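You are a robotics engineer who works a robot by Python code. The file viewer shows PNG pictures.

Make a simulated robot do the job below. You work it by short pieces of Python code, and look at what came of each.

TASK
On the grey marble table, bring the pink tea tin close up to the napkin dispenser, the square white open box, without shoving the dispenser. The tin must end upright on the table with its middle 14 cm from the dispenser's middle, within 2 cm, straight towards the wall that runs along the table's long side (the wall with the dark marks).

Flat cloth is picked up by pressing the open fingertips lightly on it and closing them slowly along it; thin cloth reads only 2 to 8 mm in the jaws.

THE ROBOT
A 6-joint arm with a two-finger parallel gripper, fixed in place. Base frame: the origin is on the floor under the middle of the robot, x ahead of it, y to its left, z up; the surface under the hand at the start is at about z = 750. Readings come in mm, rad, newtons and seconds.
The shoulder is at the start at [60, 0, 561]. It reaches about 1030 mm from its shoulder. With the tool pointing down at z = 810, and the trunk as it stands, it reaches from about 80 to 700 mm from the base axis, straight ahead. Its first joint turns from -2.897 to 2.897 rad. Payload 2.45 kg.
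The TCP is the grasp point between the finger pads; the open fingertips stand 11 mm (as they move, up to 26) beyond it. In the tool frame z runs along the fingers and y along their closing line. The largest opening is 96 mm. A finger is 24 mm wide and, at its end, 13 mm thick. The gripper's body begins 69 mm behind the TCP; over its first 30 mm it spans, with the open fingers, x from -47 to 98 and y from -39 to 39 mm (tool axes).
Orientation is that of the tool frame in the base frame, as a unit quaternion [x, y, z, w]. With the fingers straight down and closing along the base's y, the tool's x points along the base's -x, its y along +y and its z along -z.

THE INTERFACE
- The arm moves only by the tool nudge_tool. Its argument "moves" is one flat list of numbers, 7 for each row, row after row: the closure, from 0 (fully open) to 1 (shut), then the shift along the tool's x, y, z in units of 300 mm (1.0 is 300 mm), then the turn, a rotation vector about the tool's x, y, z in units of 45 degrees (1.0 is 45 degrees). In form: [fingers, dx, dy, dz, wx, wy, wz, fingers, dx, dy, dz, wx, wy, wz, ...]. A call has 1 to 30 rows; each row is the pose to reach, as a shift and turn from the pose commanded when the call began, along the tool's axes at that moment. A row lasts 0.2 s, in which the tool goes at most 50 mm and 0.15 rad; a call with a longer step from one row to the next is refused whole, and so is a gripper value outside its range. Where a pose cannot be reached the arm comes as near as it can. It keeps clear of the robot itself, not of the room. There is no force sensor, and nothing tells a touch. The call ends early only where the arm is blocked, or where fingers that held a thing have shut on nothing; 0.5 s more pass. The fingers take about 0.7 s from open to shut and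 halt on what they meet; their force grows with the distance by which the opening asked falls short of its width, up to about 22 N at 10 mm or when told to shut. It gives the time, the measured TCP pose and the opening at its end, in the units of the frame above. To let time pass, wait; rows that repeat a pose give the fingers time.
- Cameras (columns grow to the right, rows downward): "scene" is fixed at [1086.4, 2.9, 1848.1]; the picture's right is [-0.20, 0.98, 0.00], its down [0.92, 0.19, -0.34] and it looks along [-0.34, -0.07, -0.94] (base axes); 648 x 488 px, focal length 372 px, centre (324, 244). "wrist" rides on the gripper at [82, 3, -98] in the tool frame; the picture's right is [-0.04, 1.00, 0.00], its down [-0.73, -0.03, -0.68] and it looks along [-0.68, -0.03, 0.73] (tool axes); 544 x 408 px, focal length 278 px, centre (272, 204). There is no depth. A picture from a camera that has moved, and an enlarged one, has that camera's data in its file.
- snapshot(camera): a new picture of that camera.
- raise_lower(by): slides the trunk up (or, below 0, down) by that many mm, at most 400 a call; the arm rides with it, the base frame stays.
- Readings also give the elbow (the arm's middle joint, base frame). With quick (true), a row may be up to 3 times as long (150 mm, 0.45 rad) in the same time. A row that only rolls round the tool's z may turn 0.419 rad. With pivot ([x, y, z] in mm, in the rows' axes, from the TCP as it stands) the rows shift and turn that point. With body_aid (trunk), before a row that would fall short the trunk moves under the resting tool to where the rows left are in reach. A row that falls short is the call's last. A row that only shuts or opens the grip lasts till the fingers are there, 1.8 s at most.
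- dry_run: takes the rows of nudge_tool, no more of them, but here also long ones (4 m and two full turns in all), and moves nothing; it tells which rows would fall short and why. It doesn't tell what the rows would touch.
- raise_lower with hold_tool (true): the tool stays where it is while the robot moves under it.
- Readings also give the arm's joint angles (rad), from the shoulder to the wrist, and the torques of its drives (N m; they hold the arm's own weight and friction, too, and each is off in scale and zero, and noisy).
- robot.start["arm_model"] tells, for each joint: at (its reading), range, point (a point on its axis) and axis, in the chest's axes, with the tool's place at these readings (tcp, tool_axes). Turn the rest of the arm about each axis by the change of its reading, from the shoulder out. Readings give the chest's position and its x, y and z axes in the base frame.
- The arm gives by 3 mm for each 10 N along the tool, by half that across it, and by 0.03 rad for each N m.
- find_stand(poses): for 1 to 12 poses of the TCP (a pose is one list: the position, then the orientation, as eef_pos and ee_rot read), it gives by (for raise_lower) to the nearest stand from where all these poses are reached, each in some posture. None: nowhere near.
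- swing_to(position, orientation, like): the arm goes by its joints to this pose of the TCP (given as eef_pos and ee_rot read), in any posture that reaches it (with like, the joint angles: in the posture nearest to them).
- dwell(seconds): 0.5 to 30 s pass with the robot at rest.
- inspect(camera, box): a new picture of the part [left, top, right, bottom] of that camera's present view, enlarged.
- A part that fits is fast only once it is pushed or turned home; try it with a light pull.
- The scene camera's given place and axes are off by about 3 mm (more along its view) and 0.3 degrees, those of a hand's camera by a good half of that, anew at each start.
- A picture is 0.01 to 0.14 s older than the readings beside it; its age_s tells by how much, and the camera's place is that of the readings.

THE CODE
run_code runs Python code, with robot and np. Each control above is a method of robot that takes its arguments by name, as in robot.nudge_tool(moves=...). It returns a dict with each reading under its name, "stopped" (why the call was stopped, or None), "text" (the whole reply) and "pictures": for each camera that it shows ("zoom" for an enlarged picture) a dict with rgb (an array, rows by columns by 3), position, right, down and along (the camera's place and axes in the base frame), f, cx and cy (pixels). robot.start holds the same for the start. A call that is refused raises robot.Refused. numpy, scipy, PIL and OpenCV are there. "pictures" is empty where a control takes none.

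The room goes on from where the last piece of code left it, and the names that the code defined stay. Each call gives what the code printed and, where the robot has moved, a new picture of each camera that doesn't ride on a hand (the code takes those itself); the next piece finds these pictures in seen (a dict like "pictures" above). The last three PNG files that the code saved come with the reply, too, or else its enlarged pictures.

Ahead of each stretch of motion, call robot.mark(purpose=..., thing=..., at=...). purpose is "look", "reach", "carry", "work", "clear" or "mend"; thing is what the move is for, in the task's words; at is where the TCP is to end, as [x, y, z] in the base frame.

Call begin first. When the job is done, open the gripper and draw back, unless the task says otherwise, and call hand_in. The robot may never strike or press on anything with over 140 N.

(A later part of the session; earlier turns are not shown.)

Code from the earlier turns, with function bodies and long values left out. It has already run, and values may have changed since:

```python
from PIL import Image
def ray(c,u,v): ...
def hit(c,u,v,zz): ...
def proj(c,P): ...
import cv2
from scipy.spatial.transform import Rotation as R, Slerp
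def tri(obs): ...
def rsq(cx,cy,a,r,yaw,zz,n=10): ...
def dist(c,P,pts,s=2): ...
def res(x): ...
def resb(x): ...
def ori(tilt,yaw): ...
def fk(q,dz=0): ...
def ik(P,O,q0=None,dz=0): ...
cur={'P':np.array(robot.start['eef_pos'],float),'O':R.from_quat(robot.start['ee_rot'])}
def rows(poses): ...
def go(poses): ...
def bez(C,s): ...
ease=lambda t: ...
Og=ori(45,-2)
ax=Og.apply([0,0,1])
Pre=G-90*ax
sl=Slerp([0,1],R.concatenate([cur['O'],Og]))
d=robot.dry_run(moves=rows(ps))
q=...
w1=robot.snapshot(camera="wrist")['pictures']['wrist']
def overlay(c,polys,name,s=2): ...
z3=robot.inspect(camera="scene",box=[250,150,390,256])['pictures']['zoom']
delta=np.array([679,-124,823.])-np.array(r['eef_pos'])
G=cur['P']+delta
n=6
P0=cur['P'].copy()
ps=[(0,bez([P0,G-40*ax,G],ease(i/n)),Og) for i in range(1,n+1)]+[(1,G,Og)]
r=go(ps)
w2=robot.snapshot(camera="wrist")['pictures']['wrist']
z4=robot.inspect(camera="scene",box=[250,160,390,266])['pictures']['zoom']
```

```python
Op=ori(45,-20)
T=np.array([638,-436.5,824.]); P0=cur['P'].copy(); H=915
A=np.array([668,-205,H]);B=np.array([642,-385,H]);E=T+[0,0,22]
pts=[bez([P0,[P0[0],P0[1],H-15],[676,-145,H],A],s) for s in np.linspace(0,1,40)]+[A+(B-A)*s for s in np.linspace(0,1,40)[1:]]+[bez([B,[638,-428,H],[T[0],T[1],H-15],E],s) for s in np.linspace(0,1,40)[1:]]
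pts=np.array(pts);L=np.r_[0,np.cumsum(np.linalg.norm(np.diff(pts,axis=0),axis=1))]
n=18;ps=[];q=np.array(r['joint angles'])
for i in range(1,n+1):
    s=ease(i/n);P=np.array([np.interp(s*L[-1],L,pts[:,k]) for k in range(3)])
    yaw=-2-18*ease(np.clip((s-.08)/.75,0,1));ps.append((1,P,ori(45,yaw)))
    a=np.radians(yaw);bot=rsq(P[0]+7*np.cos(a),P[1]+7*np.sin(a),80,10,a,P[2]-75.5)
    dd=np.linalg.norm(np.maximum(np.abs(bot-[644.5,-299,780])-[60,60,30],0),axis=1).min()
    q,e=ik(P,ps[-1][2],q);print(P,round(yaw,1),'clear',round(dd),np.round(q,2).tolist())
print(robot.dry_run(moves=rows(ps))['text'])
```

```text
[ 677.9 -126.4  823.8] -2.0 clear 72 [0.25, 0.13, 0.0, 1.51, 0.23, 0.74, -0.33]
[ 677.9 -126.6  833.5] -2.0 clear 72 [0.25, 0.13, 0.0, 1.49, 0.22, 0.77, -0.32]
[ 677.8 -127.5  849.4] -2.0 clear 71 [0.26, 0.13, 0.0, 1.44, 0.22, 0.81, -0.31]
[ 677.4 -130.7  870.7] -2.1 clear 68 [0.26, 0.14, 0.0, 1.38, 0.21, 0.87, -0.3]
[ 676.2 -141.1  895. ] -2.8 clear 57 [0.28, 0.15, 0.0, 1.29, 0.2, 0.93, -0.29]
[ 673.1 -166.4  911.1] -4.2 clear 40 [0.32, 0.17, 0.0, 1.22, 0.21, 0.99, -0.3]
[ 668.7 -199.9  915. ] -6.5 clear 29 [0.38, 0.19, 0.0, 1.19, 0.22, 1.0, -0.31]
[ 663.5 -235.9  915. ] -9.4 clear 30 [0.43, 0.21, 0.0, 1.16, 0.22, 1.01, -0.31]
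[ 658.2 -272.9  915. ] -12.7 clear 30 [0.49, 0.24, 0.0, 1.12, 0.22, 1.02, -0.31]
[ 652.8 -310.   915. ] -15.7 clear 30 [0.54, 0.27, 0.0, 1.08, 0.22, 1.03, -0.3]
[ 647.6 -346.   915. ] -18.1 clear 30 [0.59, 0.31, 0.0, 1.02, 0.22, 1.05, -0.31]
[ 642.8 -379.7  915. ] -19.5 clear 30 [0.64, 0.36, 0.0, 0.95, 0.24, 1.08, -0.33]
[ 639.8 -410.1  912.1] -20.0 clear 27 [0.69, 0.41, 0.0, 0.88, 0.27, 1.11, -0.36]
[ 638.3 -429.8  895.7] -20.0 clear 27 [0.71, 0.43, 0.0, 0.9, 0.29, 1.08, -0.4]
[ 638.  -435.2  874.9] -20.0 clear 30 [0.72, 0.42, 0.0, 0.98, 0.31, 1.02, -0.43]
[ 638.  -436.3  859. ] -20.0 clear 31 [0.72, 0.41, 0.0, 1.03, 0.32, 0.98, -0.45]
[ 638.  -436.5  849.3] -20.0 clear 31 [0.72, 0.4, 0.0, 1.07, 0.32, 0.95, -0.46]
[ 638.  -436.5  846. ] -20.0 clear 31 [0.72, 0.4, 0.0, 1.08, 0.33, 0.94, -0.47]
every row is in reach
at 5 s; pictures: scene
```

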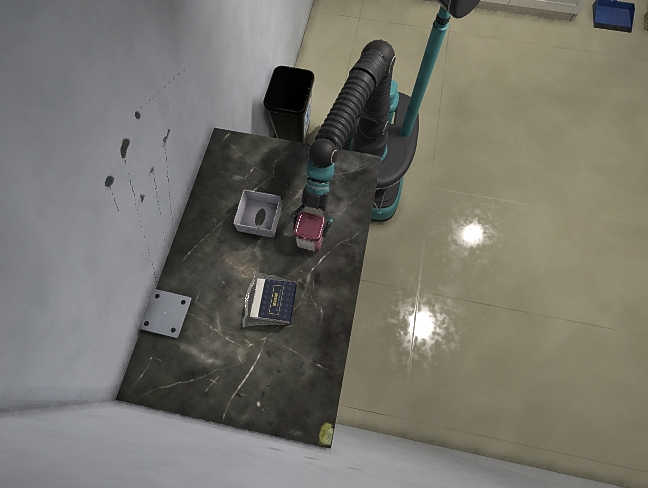

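```python
robot.mark(purpose="carry",thing="pink tea tin",at=T.tolist())
plan=ps
r=go(plan[:3])
w3=robot.snapshot(camera="wrist")['pictures']['wrist']
overlay(w3,[],'w3.png')
```

```text
clock: 6.0
eef_pos: [678.2, -127.6, 850.1]
ee_rot: [0.016, 0.923, -0.006, 0.384]
opening: 79.6
joint angles: [0.258, 0.127, 0.0, 1.449, 0.222, 0.803, -0.314]
joint torques: [-0.69, -14.68, 0.19, -11.06, 0.27, -0.95, 0.1]
elbow: [150.7, -26.0, 966.7]
joints allow a turn about the tool's z of: [3.316, -2.618]
trunk travel left (down, up): [-96.0, 54.0]
chest position: [-0.9, -1.1, 559.2]
chest axes: [[1.0, 0.0001, -0.0002], [-0.0001, 1.0, 0.0], [0.0002, 0.0, 1.0]]
at 6 s; pictures: scene, w3.png
```

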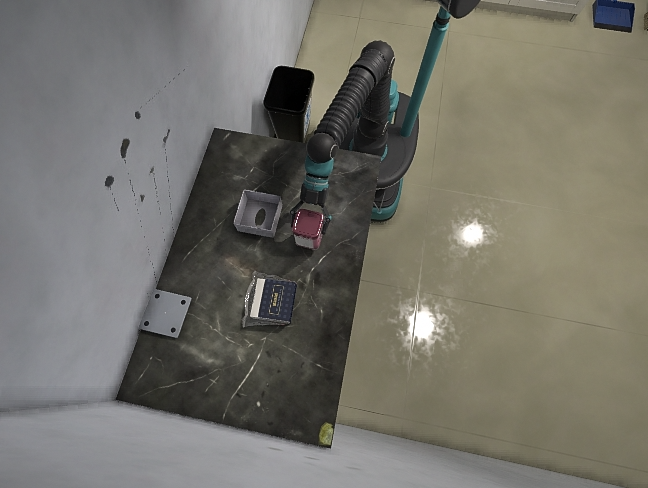

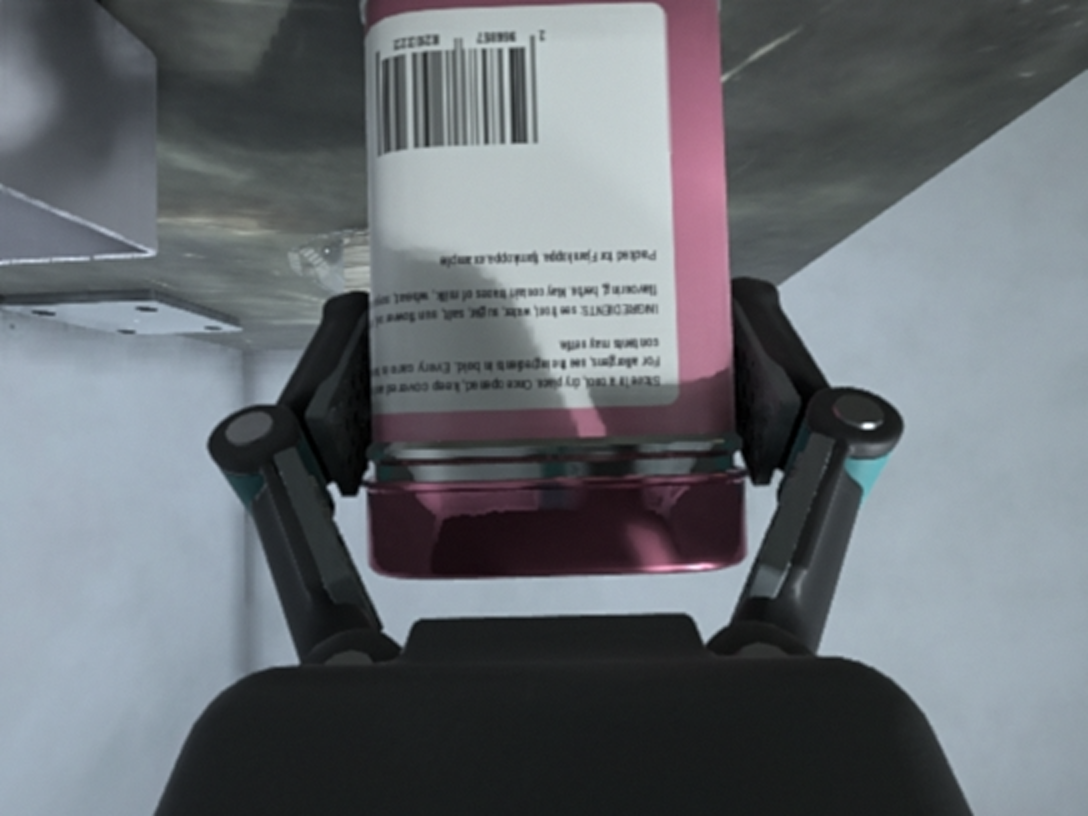

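```python
robot.mark(purpose="carry",thing="pink tea tin",at=T.tolist())
r=go(plan[3:])
w4=robot.snapshot(camera="wrist")['pictures']['wrist']
overlay(w4,[],'w4.png')
z5=robot.inspect(camera="scene",box=[165,150,305,256])['pictures']['zoom']
dz=r['eef_pos'][2]-826;a=np.radians(-20)
overlay(z5,[rsq(644.3,-435.3,75,14,a,750+dz),rsq(644.3,-435.3,76,14,a,860+dz),rsq(644.3,-295.3,119.7,4,0,807.5)],'z5.png')
```

```text
clock: 9.4
eef_pos: [639.3, -436.3, 847.3]
ee_rot: [0.162, 0.909, -0.068, 0.377]
opening: 79.6
joint angles: [0.724, 0.4, 0.0, 1.079, 0.325, 0.939, -0.466]
joint torques: [-0.14, -20.82, 0.11, -11.42, 0.43, -0.89, 0.07]
elbow: [210.2, -131.6, 931.4]
joints allow a turn about the tool's z of: [3.491, -2.443]
trunk travel left (down, up): [-96.0, 54.0]
chest position: [-0.9, -1.2, 559.3]
chest axes: [[1.0, 0.0, -0.0002], [0.0, 1.0, 0.0002], [0.0002, -0.0002, 1.0]]
at 9 s; pictures: scene, w4.png, z5.png
```

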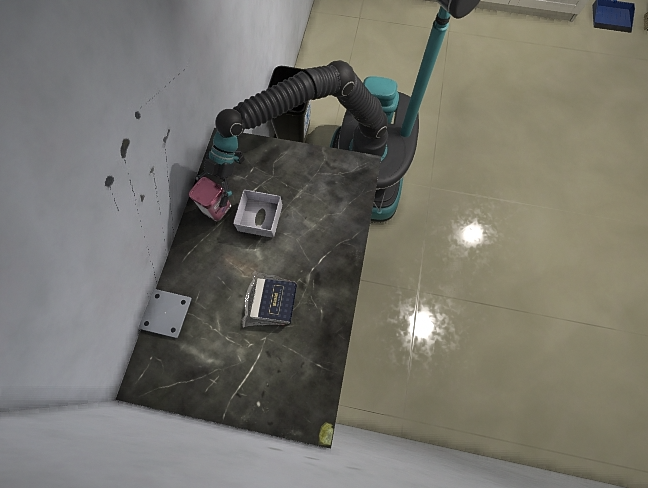

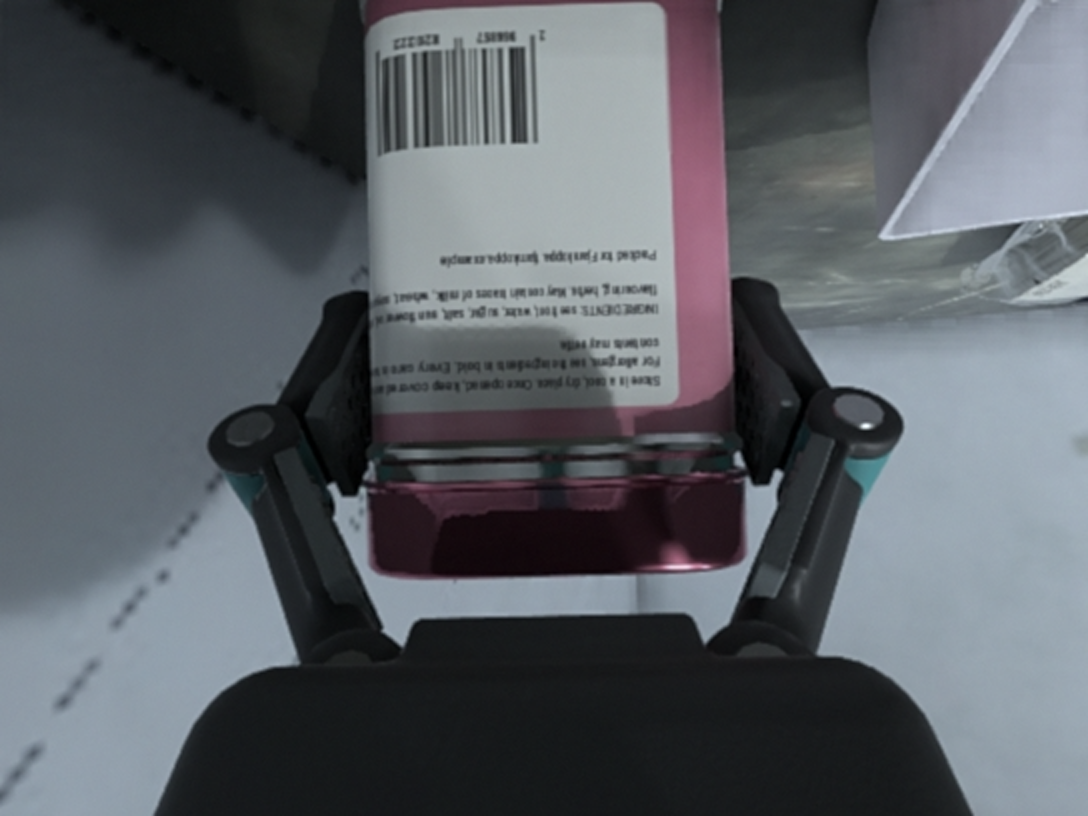

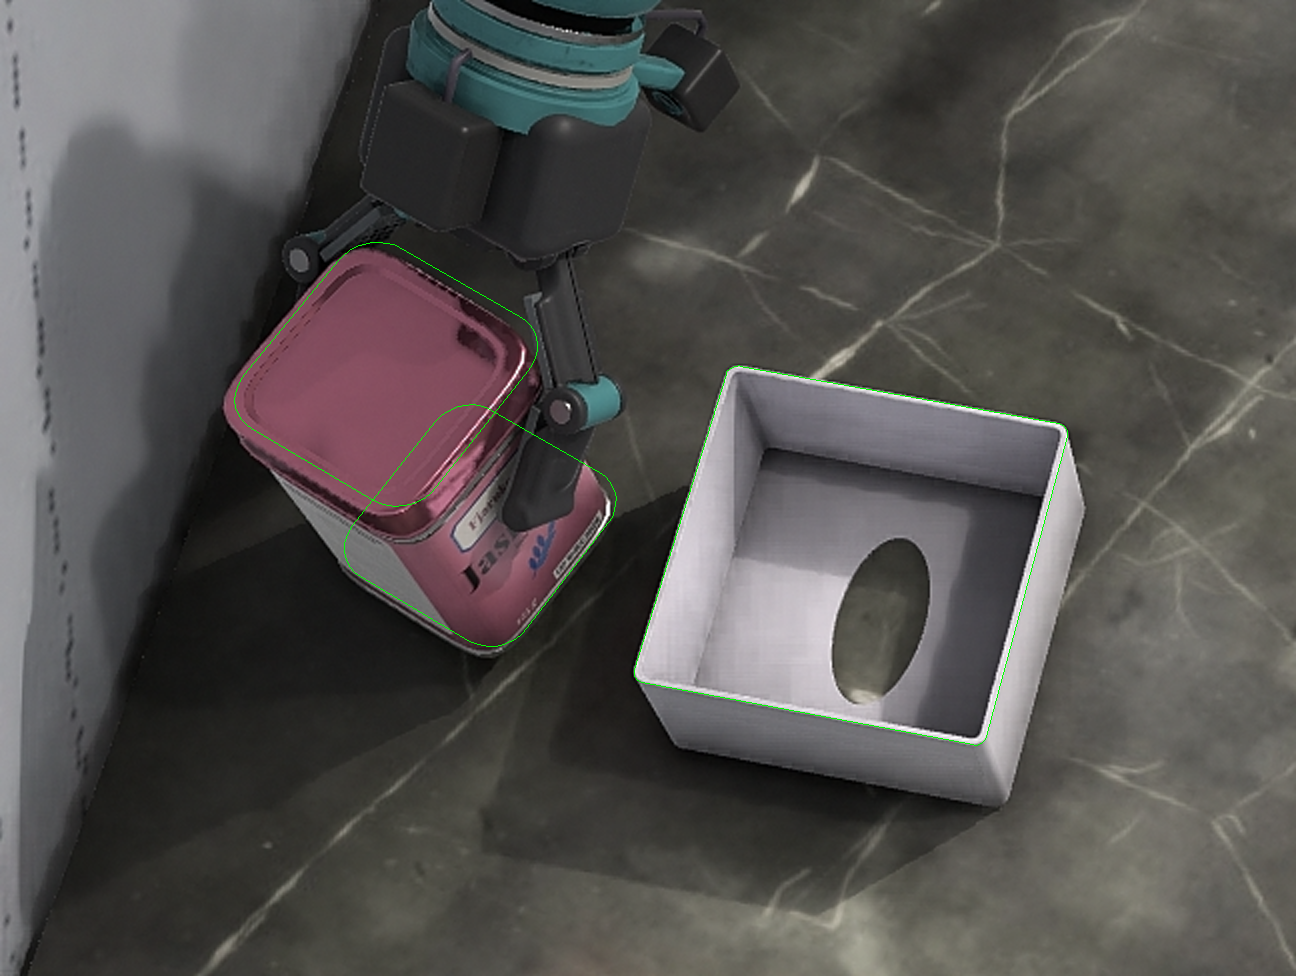

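```python
T=np.array([635.5,-436,823.3]);P0=cur['P'].copy()
robot.mark(purpose="carry",thing="pink tea tin",at=T.tolist())
r=go([(1,P0+(T-P0)*s,Op) for s in (.3,.65,.9,1)])
w5=robot.snapshot(camera="wrist")['pictures']['wrist']
overlay(w5,[],'w5.png')
z6=robot.inspect(camera="scene",box=[165,150,305,256])['pictures']['zoom']
overlay(z6,[rsq(644.3,-435.3,75,14,a,750),rsq(644.3,-435.3,76,14,a,862),rsq(644.3,-295.3,119.7,4,0,807.5)],'z6.png')
```

```text
clock: 10.4
eef_pos: [635.3, -433.9, 826.3]
ee_rot: [0.161, 0.909, -0.068, 0.378]
opening: 79.6
joint angles: [0.726, 0.37, 0.0, 1.18, 0.346, 0.867, -0.497]
joint torques: [-0.92, -18.45, 0.09, -9.69, 0.41, -0.56, 0.08]
elbow: [201.1, -123.3, 935.2]
joints allow a turn about the tool's z of: [3.491, -2.443]
trunk travel left (down, up): [-96.0, 54.0]
chest position: [-1.0, -1.2, 559.3]
chest axes: [[1.0, 0.0, 0.0], [0.0, 1.0, 0.0001], [0.0, -0.0001, 1.0]]
at 10 s; pictures: scene, w5.png, z6.png
```

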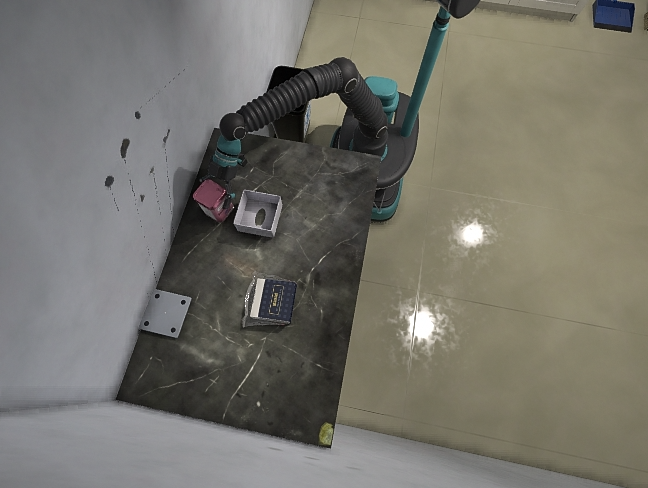

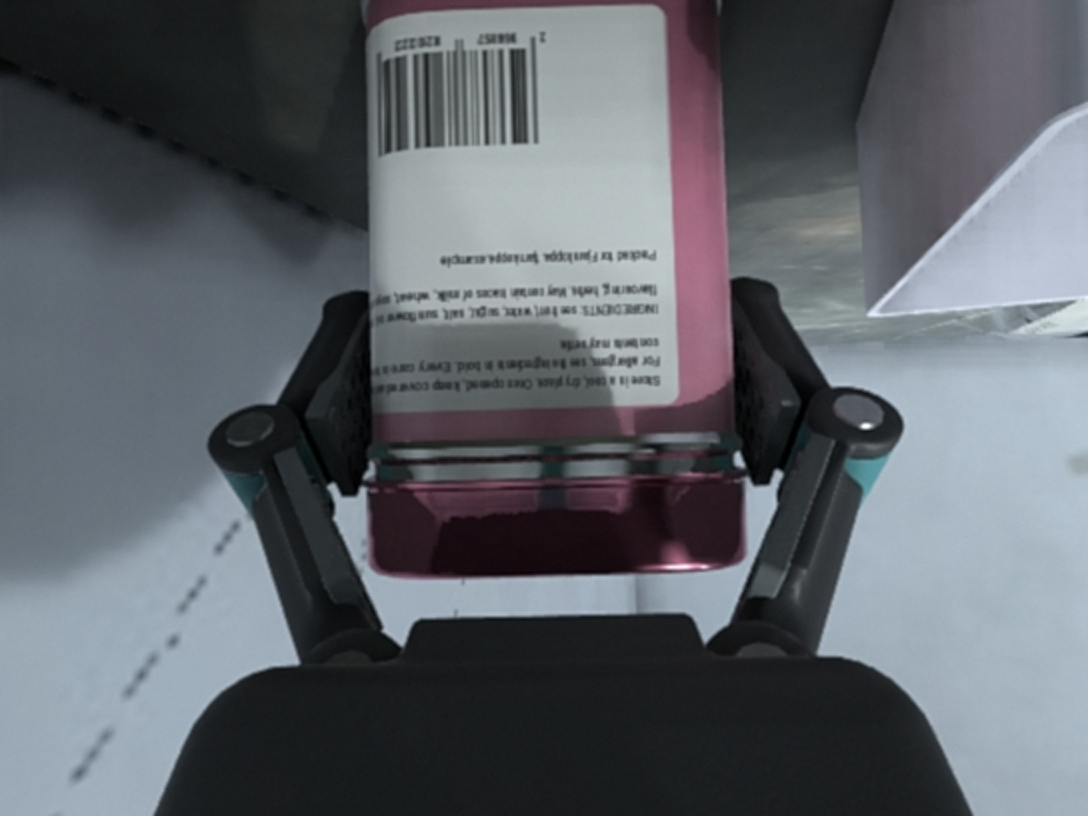

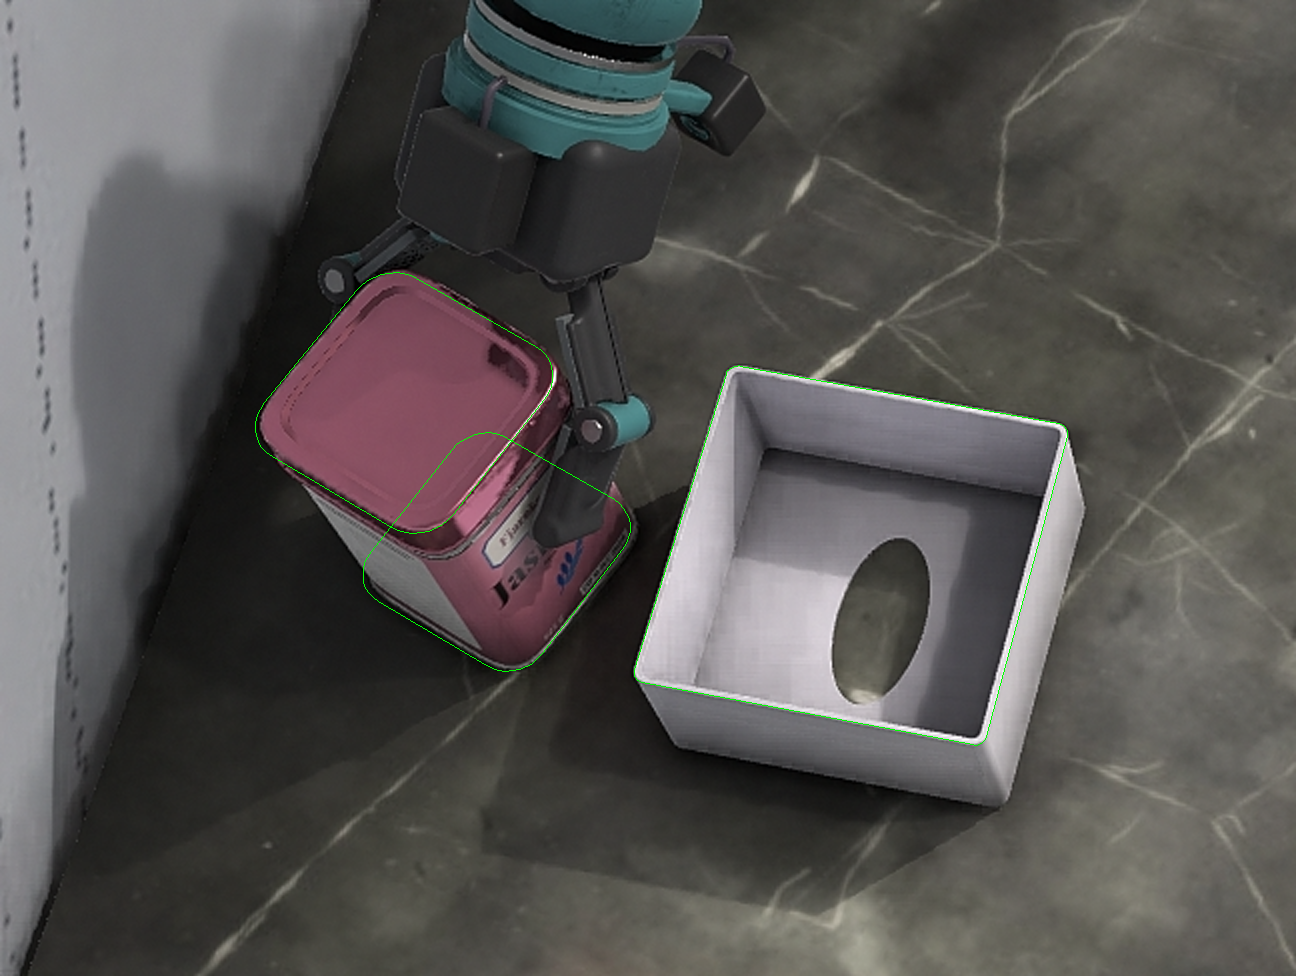

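```python
axp=Op.apply([0,0,1]);E=T-150*axp;n=7
ps=[(0,T,Op)]+[(0,T+(E-T)*ease(i/n),Op) for i in range(1,n+1)]
d=robot.dry_run(moves=rows(ps));print(d['text'])
if 'every row' in d['text']:
    robot.mark(purpose="clear",thing="pink tea tin",at=E.tolist())
    r=go(ps)
w6=robot.snapshot(camera="wrist")['pictures']['wrist']
overlay(w6,[],'w6.png')
z7=robot.inspect(camera="scene",box=[165,150,305,256])['pictures']['zoom']
overlay(z7,[rsq(644.3,-435.3,75,14,a,750),rsq(644.3,-435.3,76,14,a,862),rsq(644.3,-295.3,119.7,4,0,807.5)],'z7.png')
```

```text
every row is in reach
clock: 12.8
eef_pos: [534.6, -398.5, 929.6]
ee_rot: [0.161, 0.909, -0.067, 0.378]
opening: 95.8
joint angles: [0.81, 0.168, 0.0, 1.187, 0.363, 1.082, -0.511]
joint torques: [-0.75, -13.48, 0.3, -9.83, 0.21, -0.54, 0.27]
elbow: [137.8, -79.1, 963.0]
joints allow a turn about the tool's z of: [3.491, -2.443]
trunk travel left (down, up): [-96.0, 54.0]
chest position: [-1.0, -1.2, 559.3]
chest axes: [[1.0, 0.0, 0.0], [0.0, 1.0, 0.0001], [0.0, -0.0001, 1.0]]
at 13 s; pictures: scene, w6.png, z7.png
```

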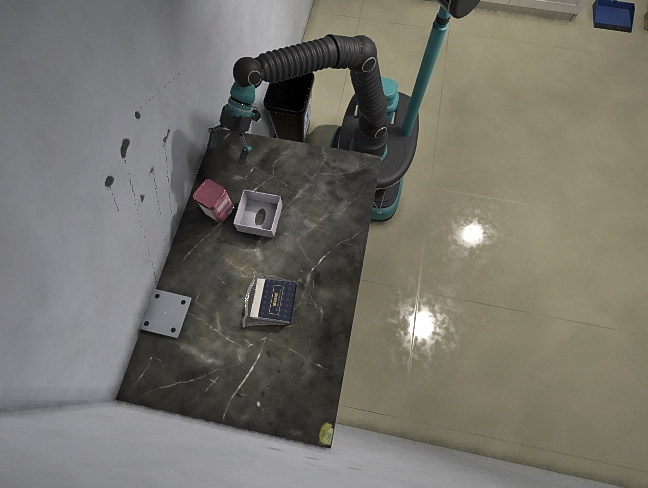

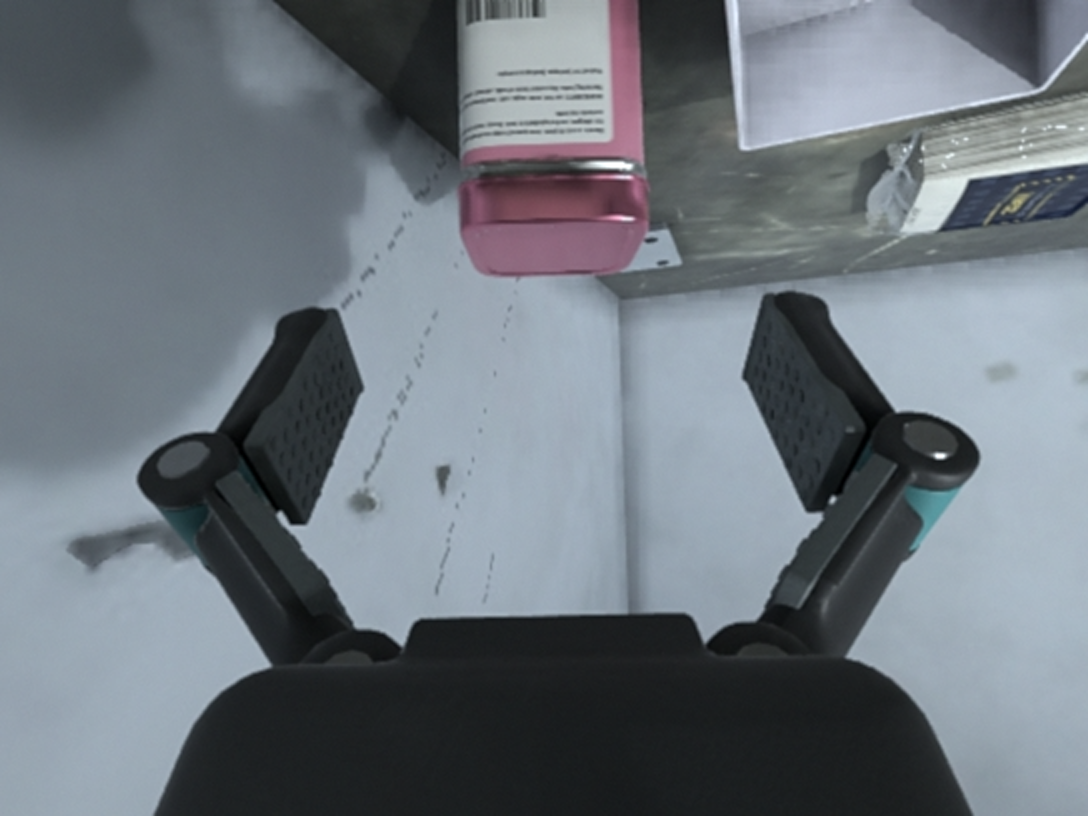

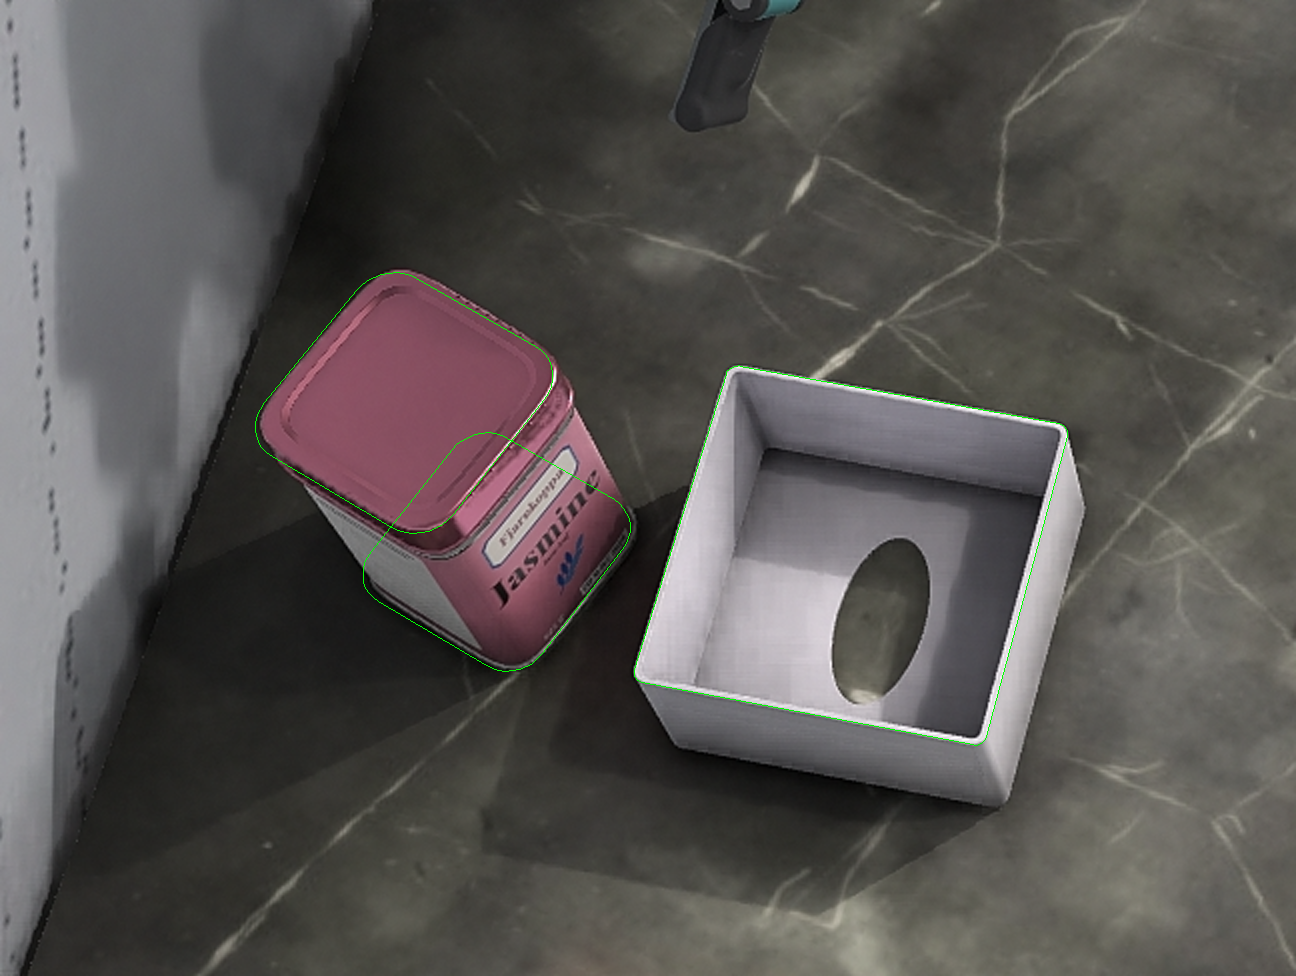

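Request:
hand_in()

```text
Handed in.
```

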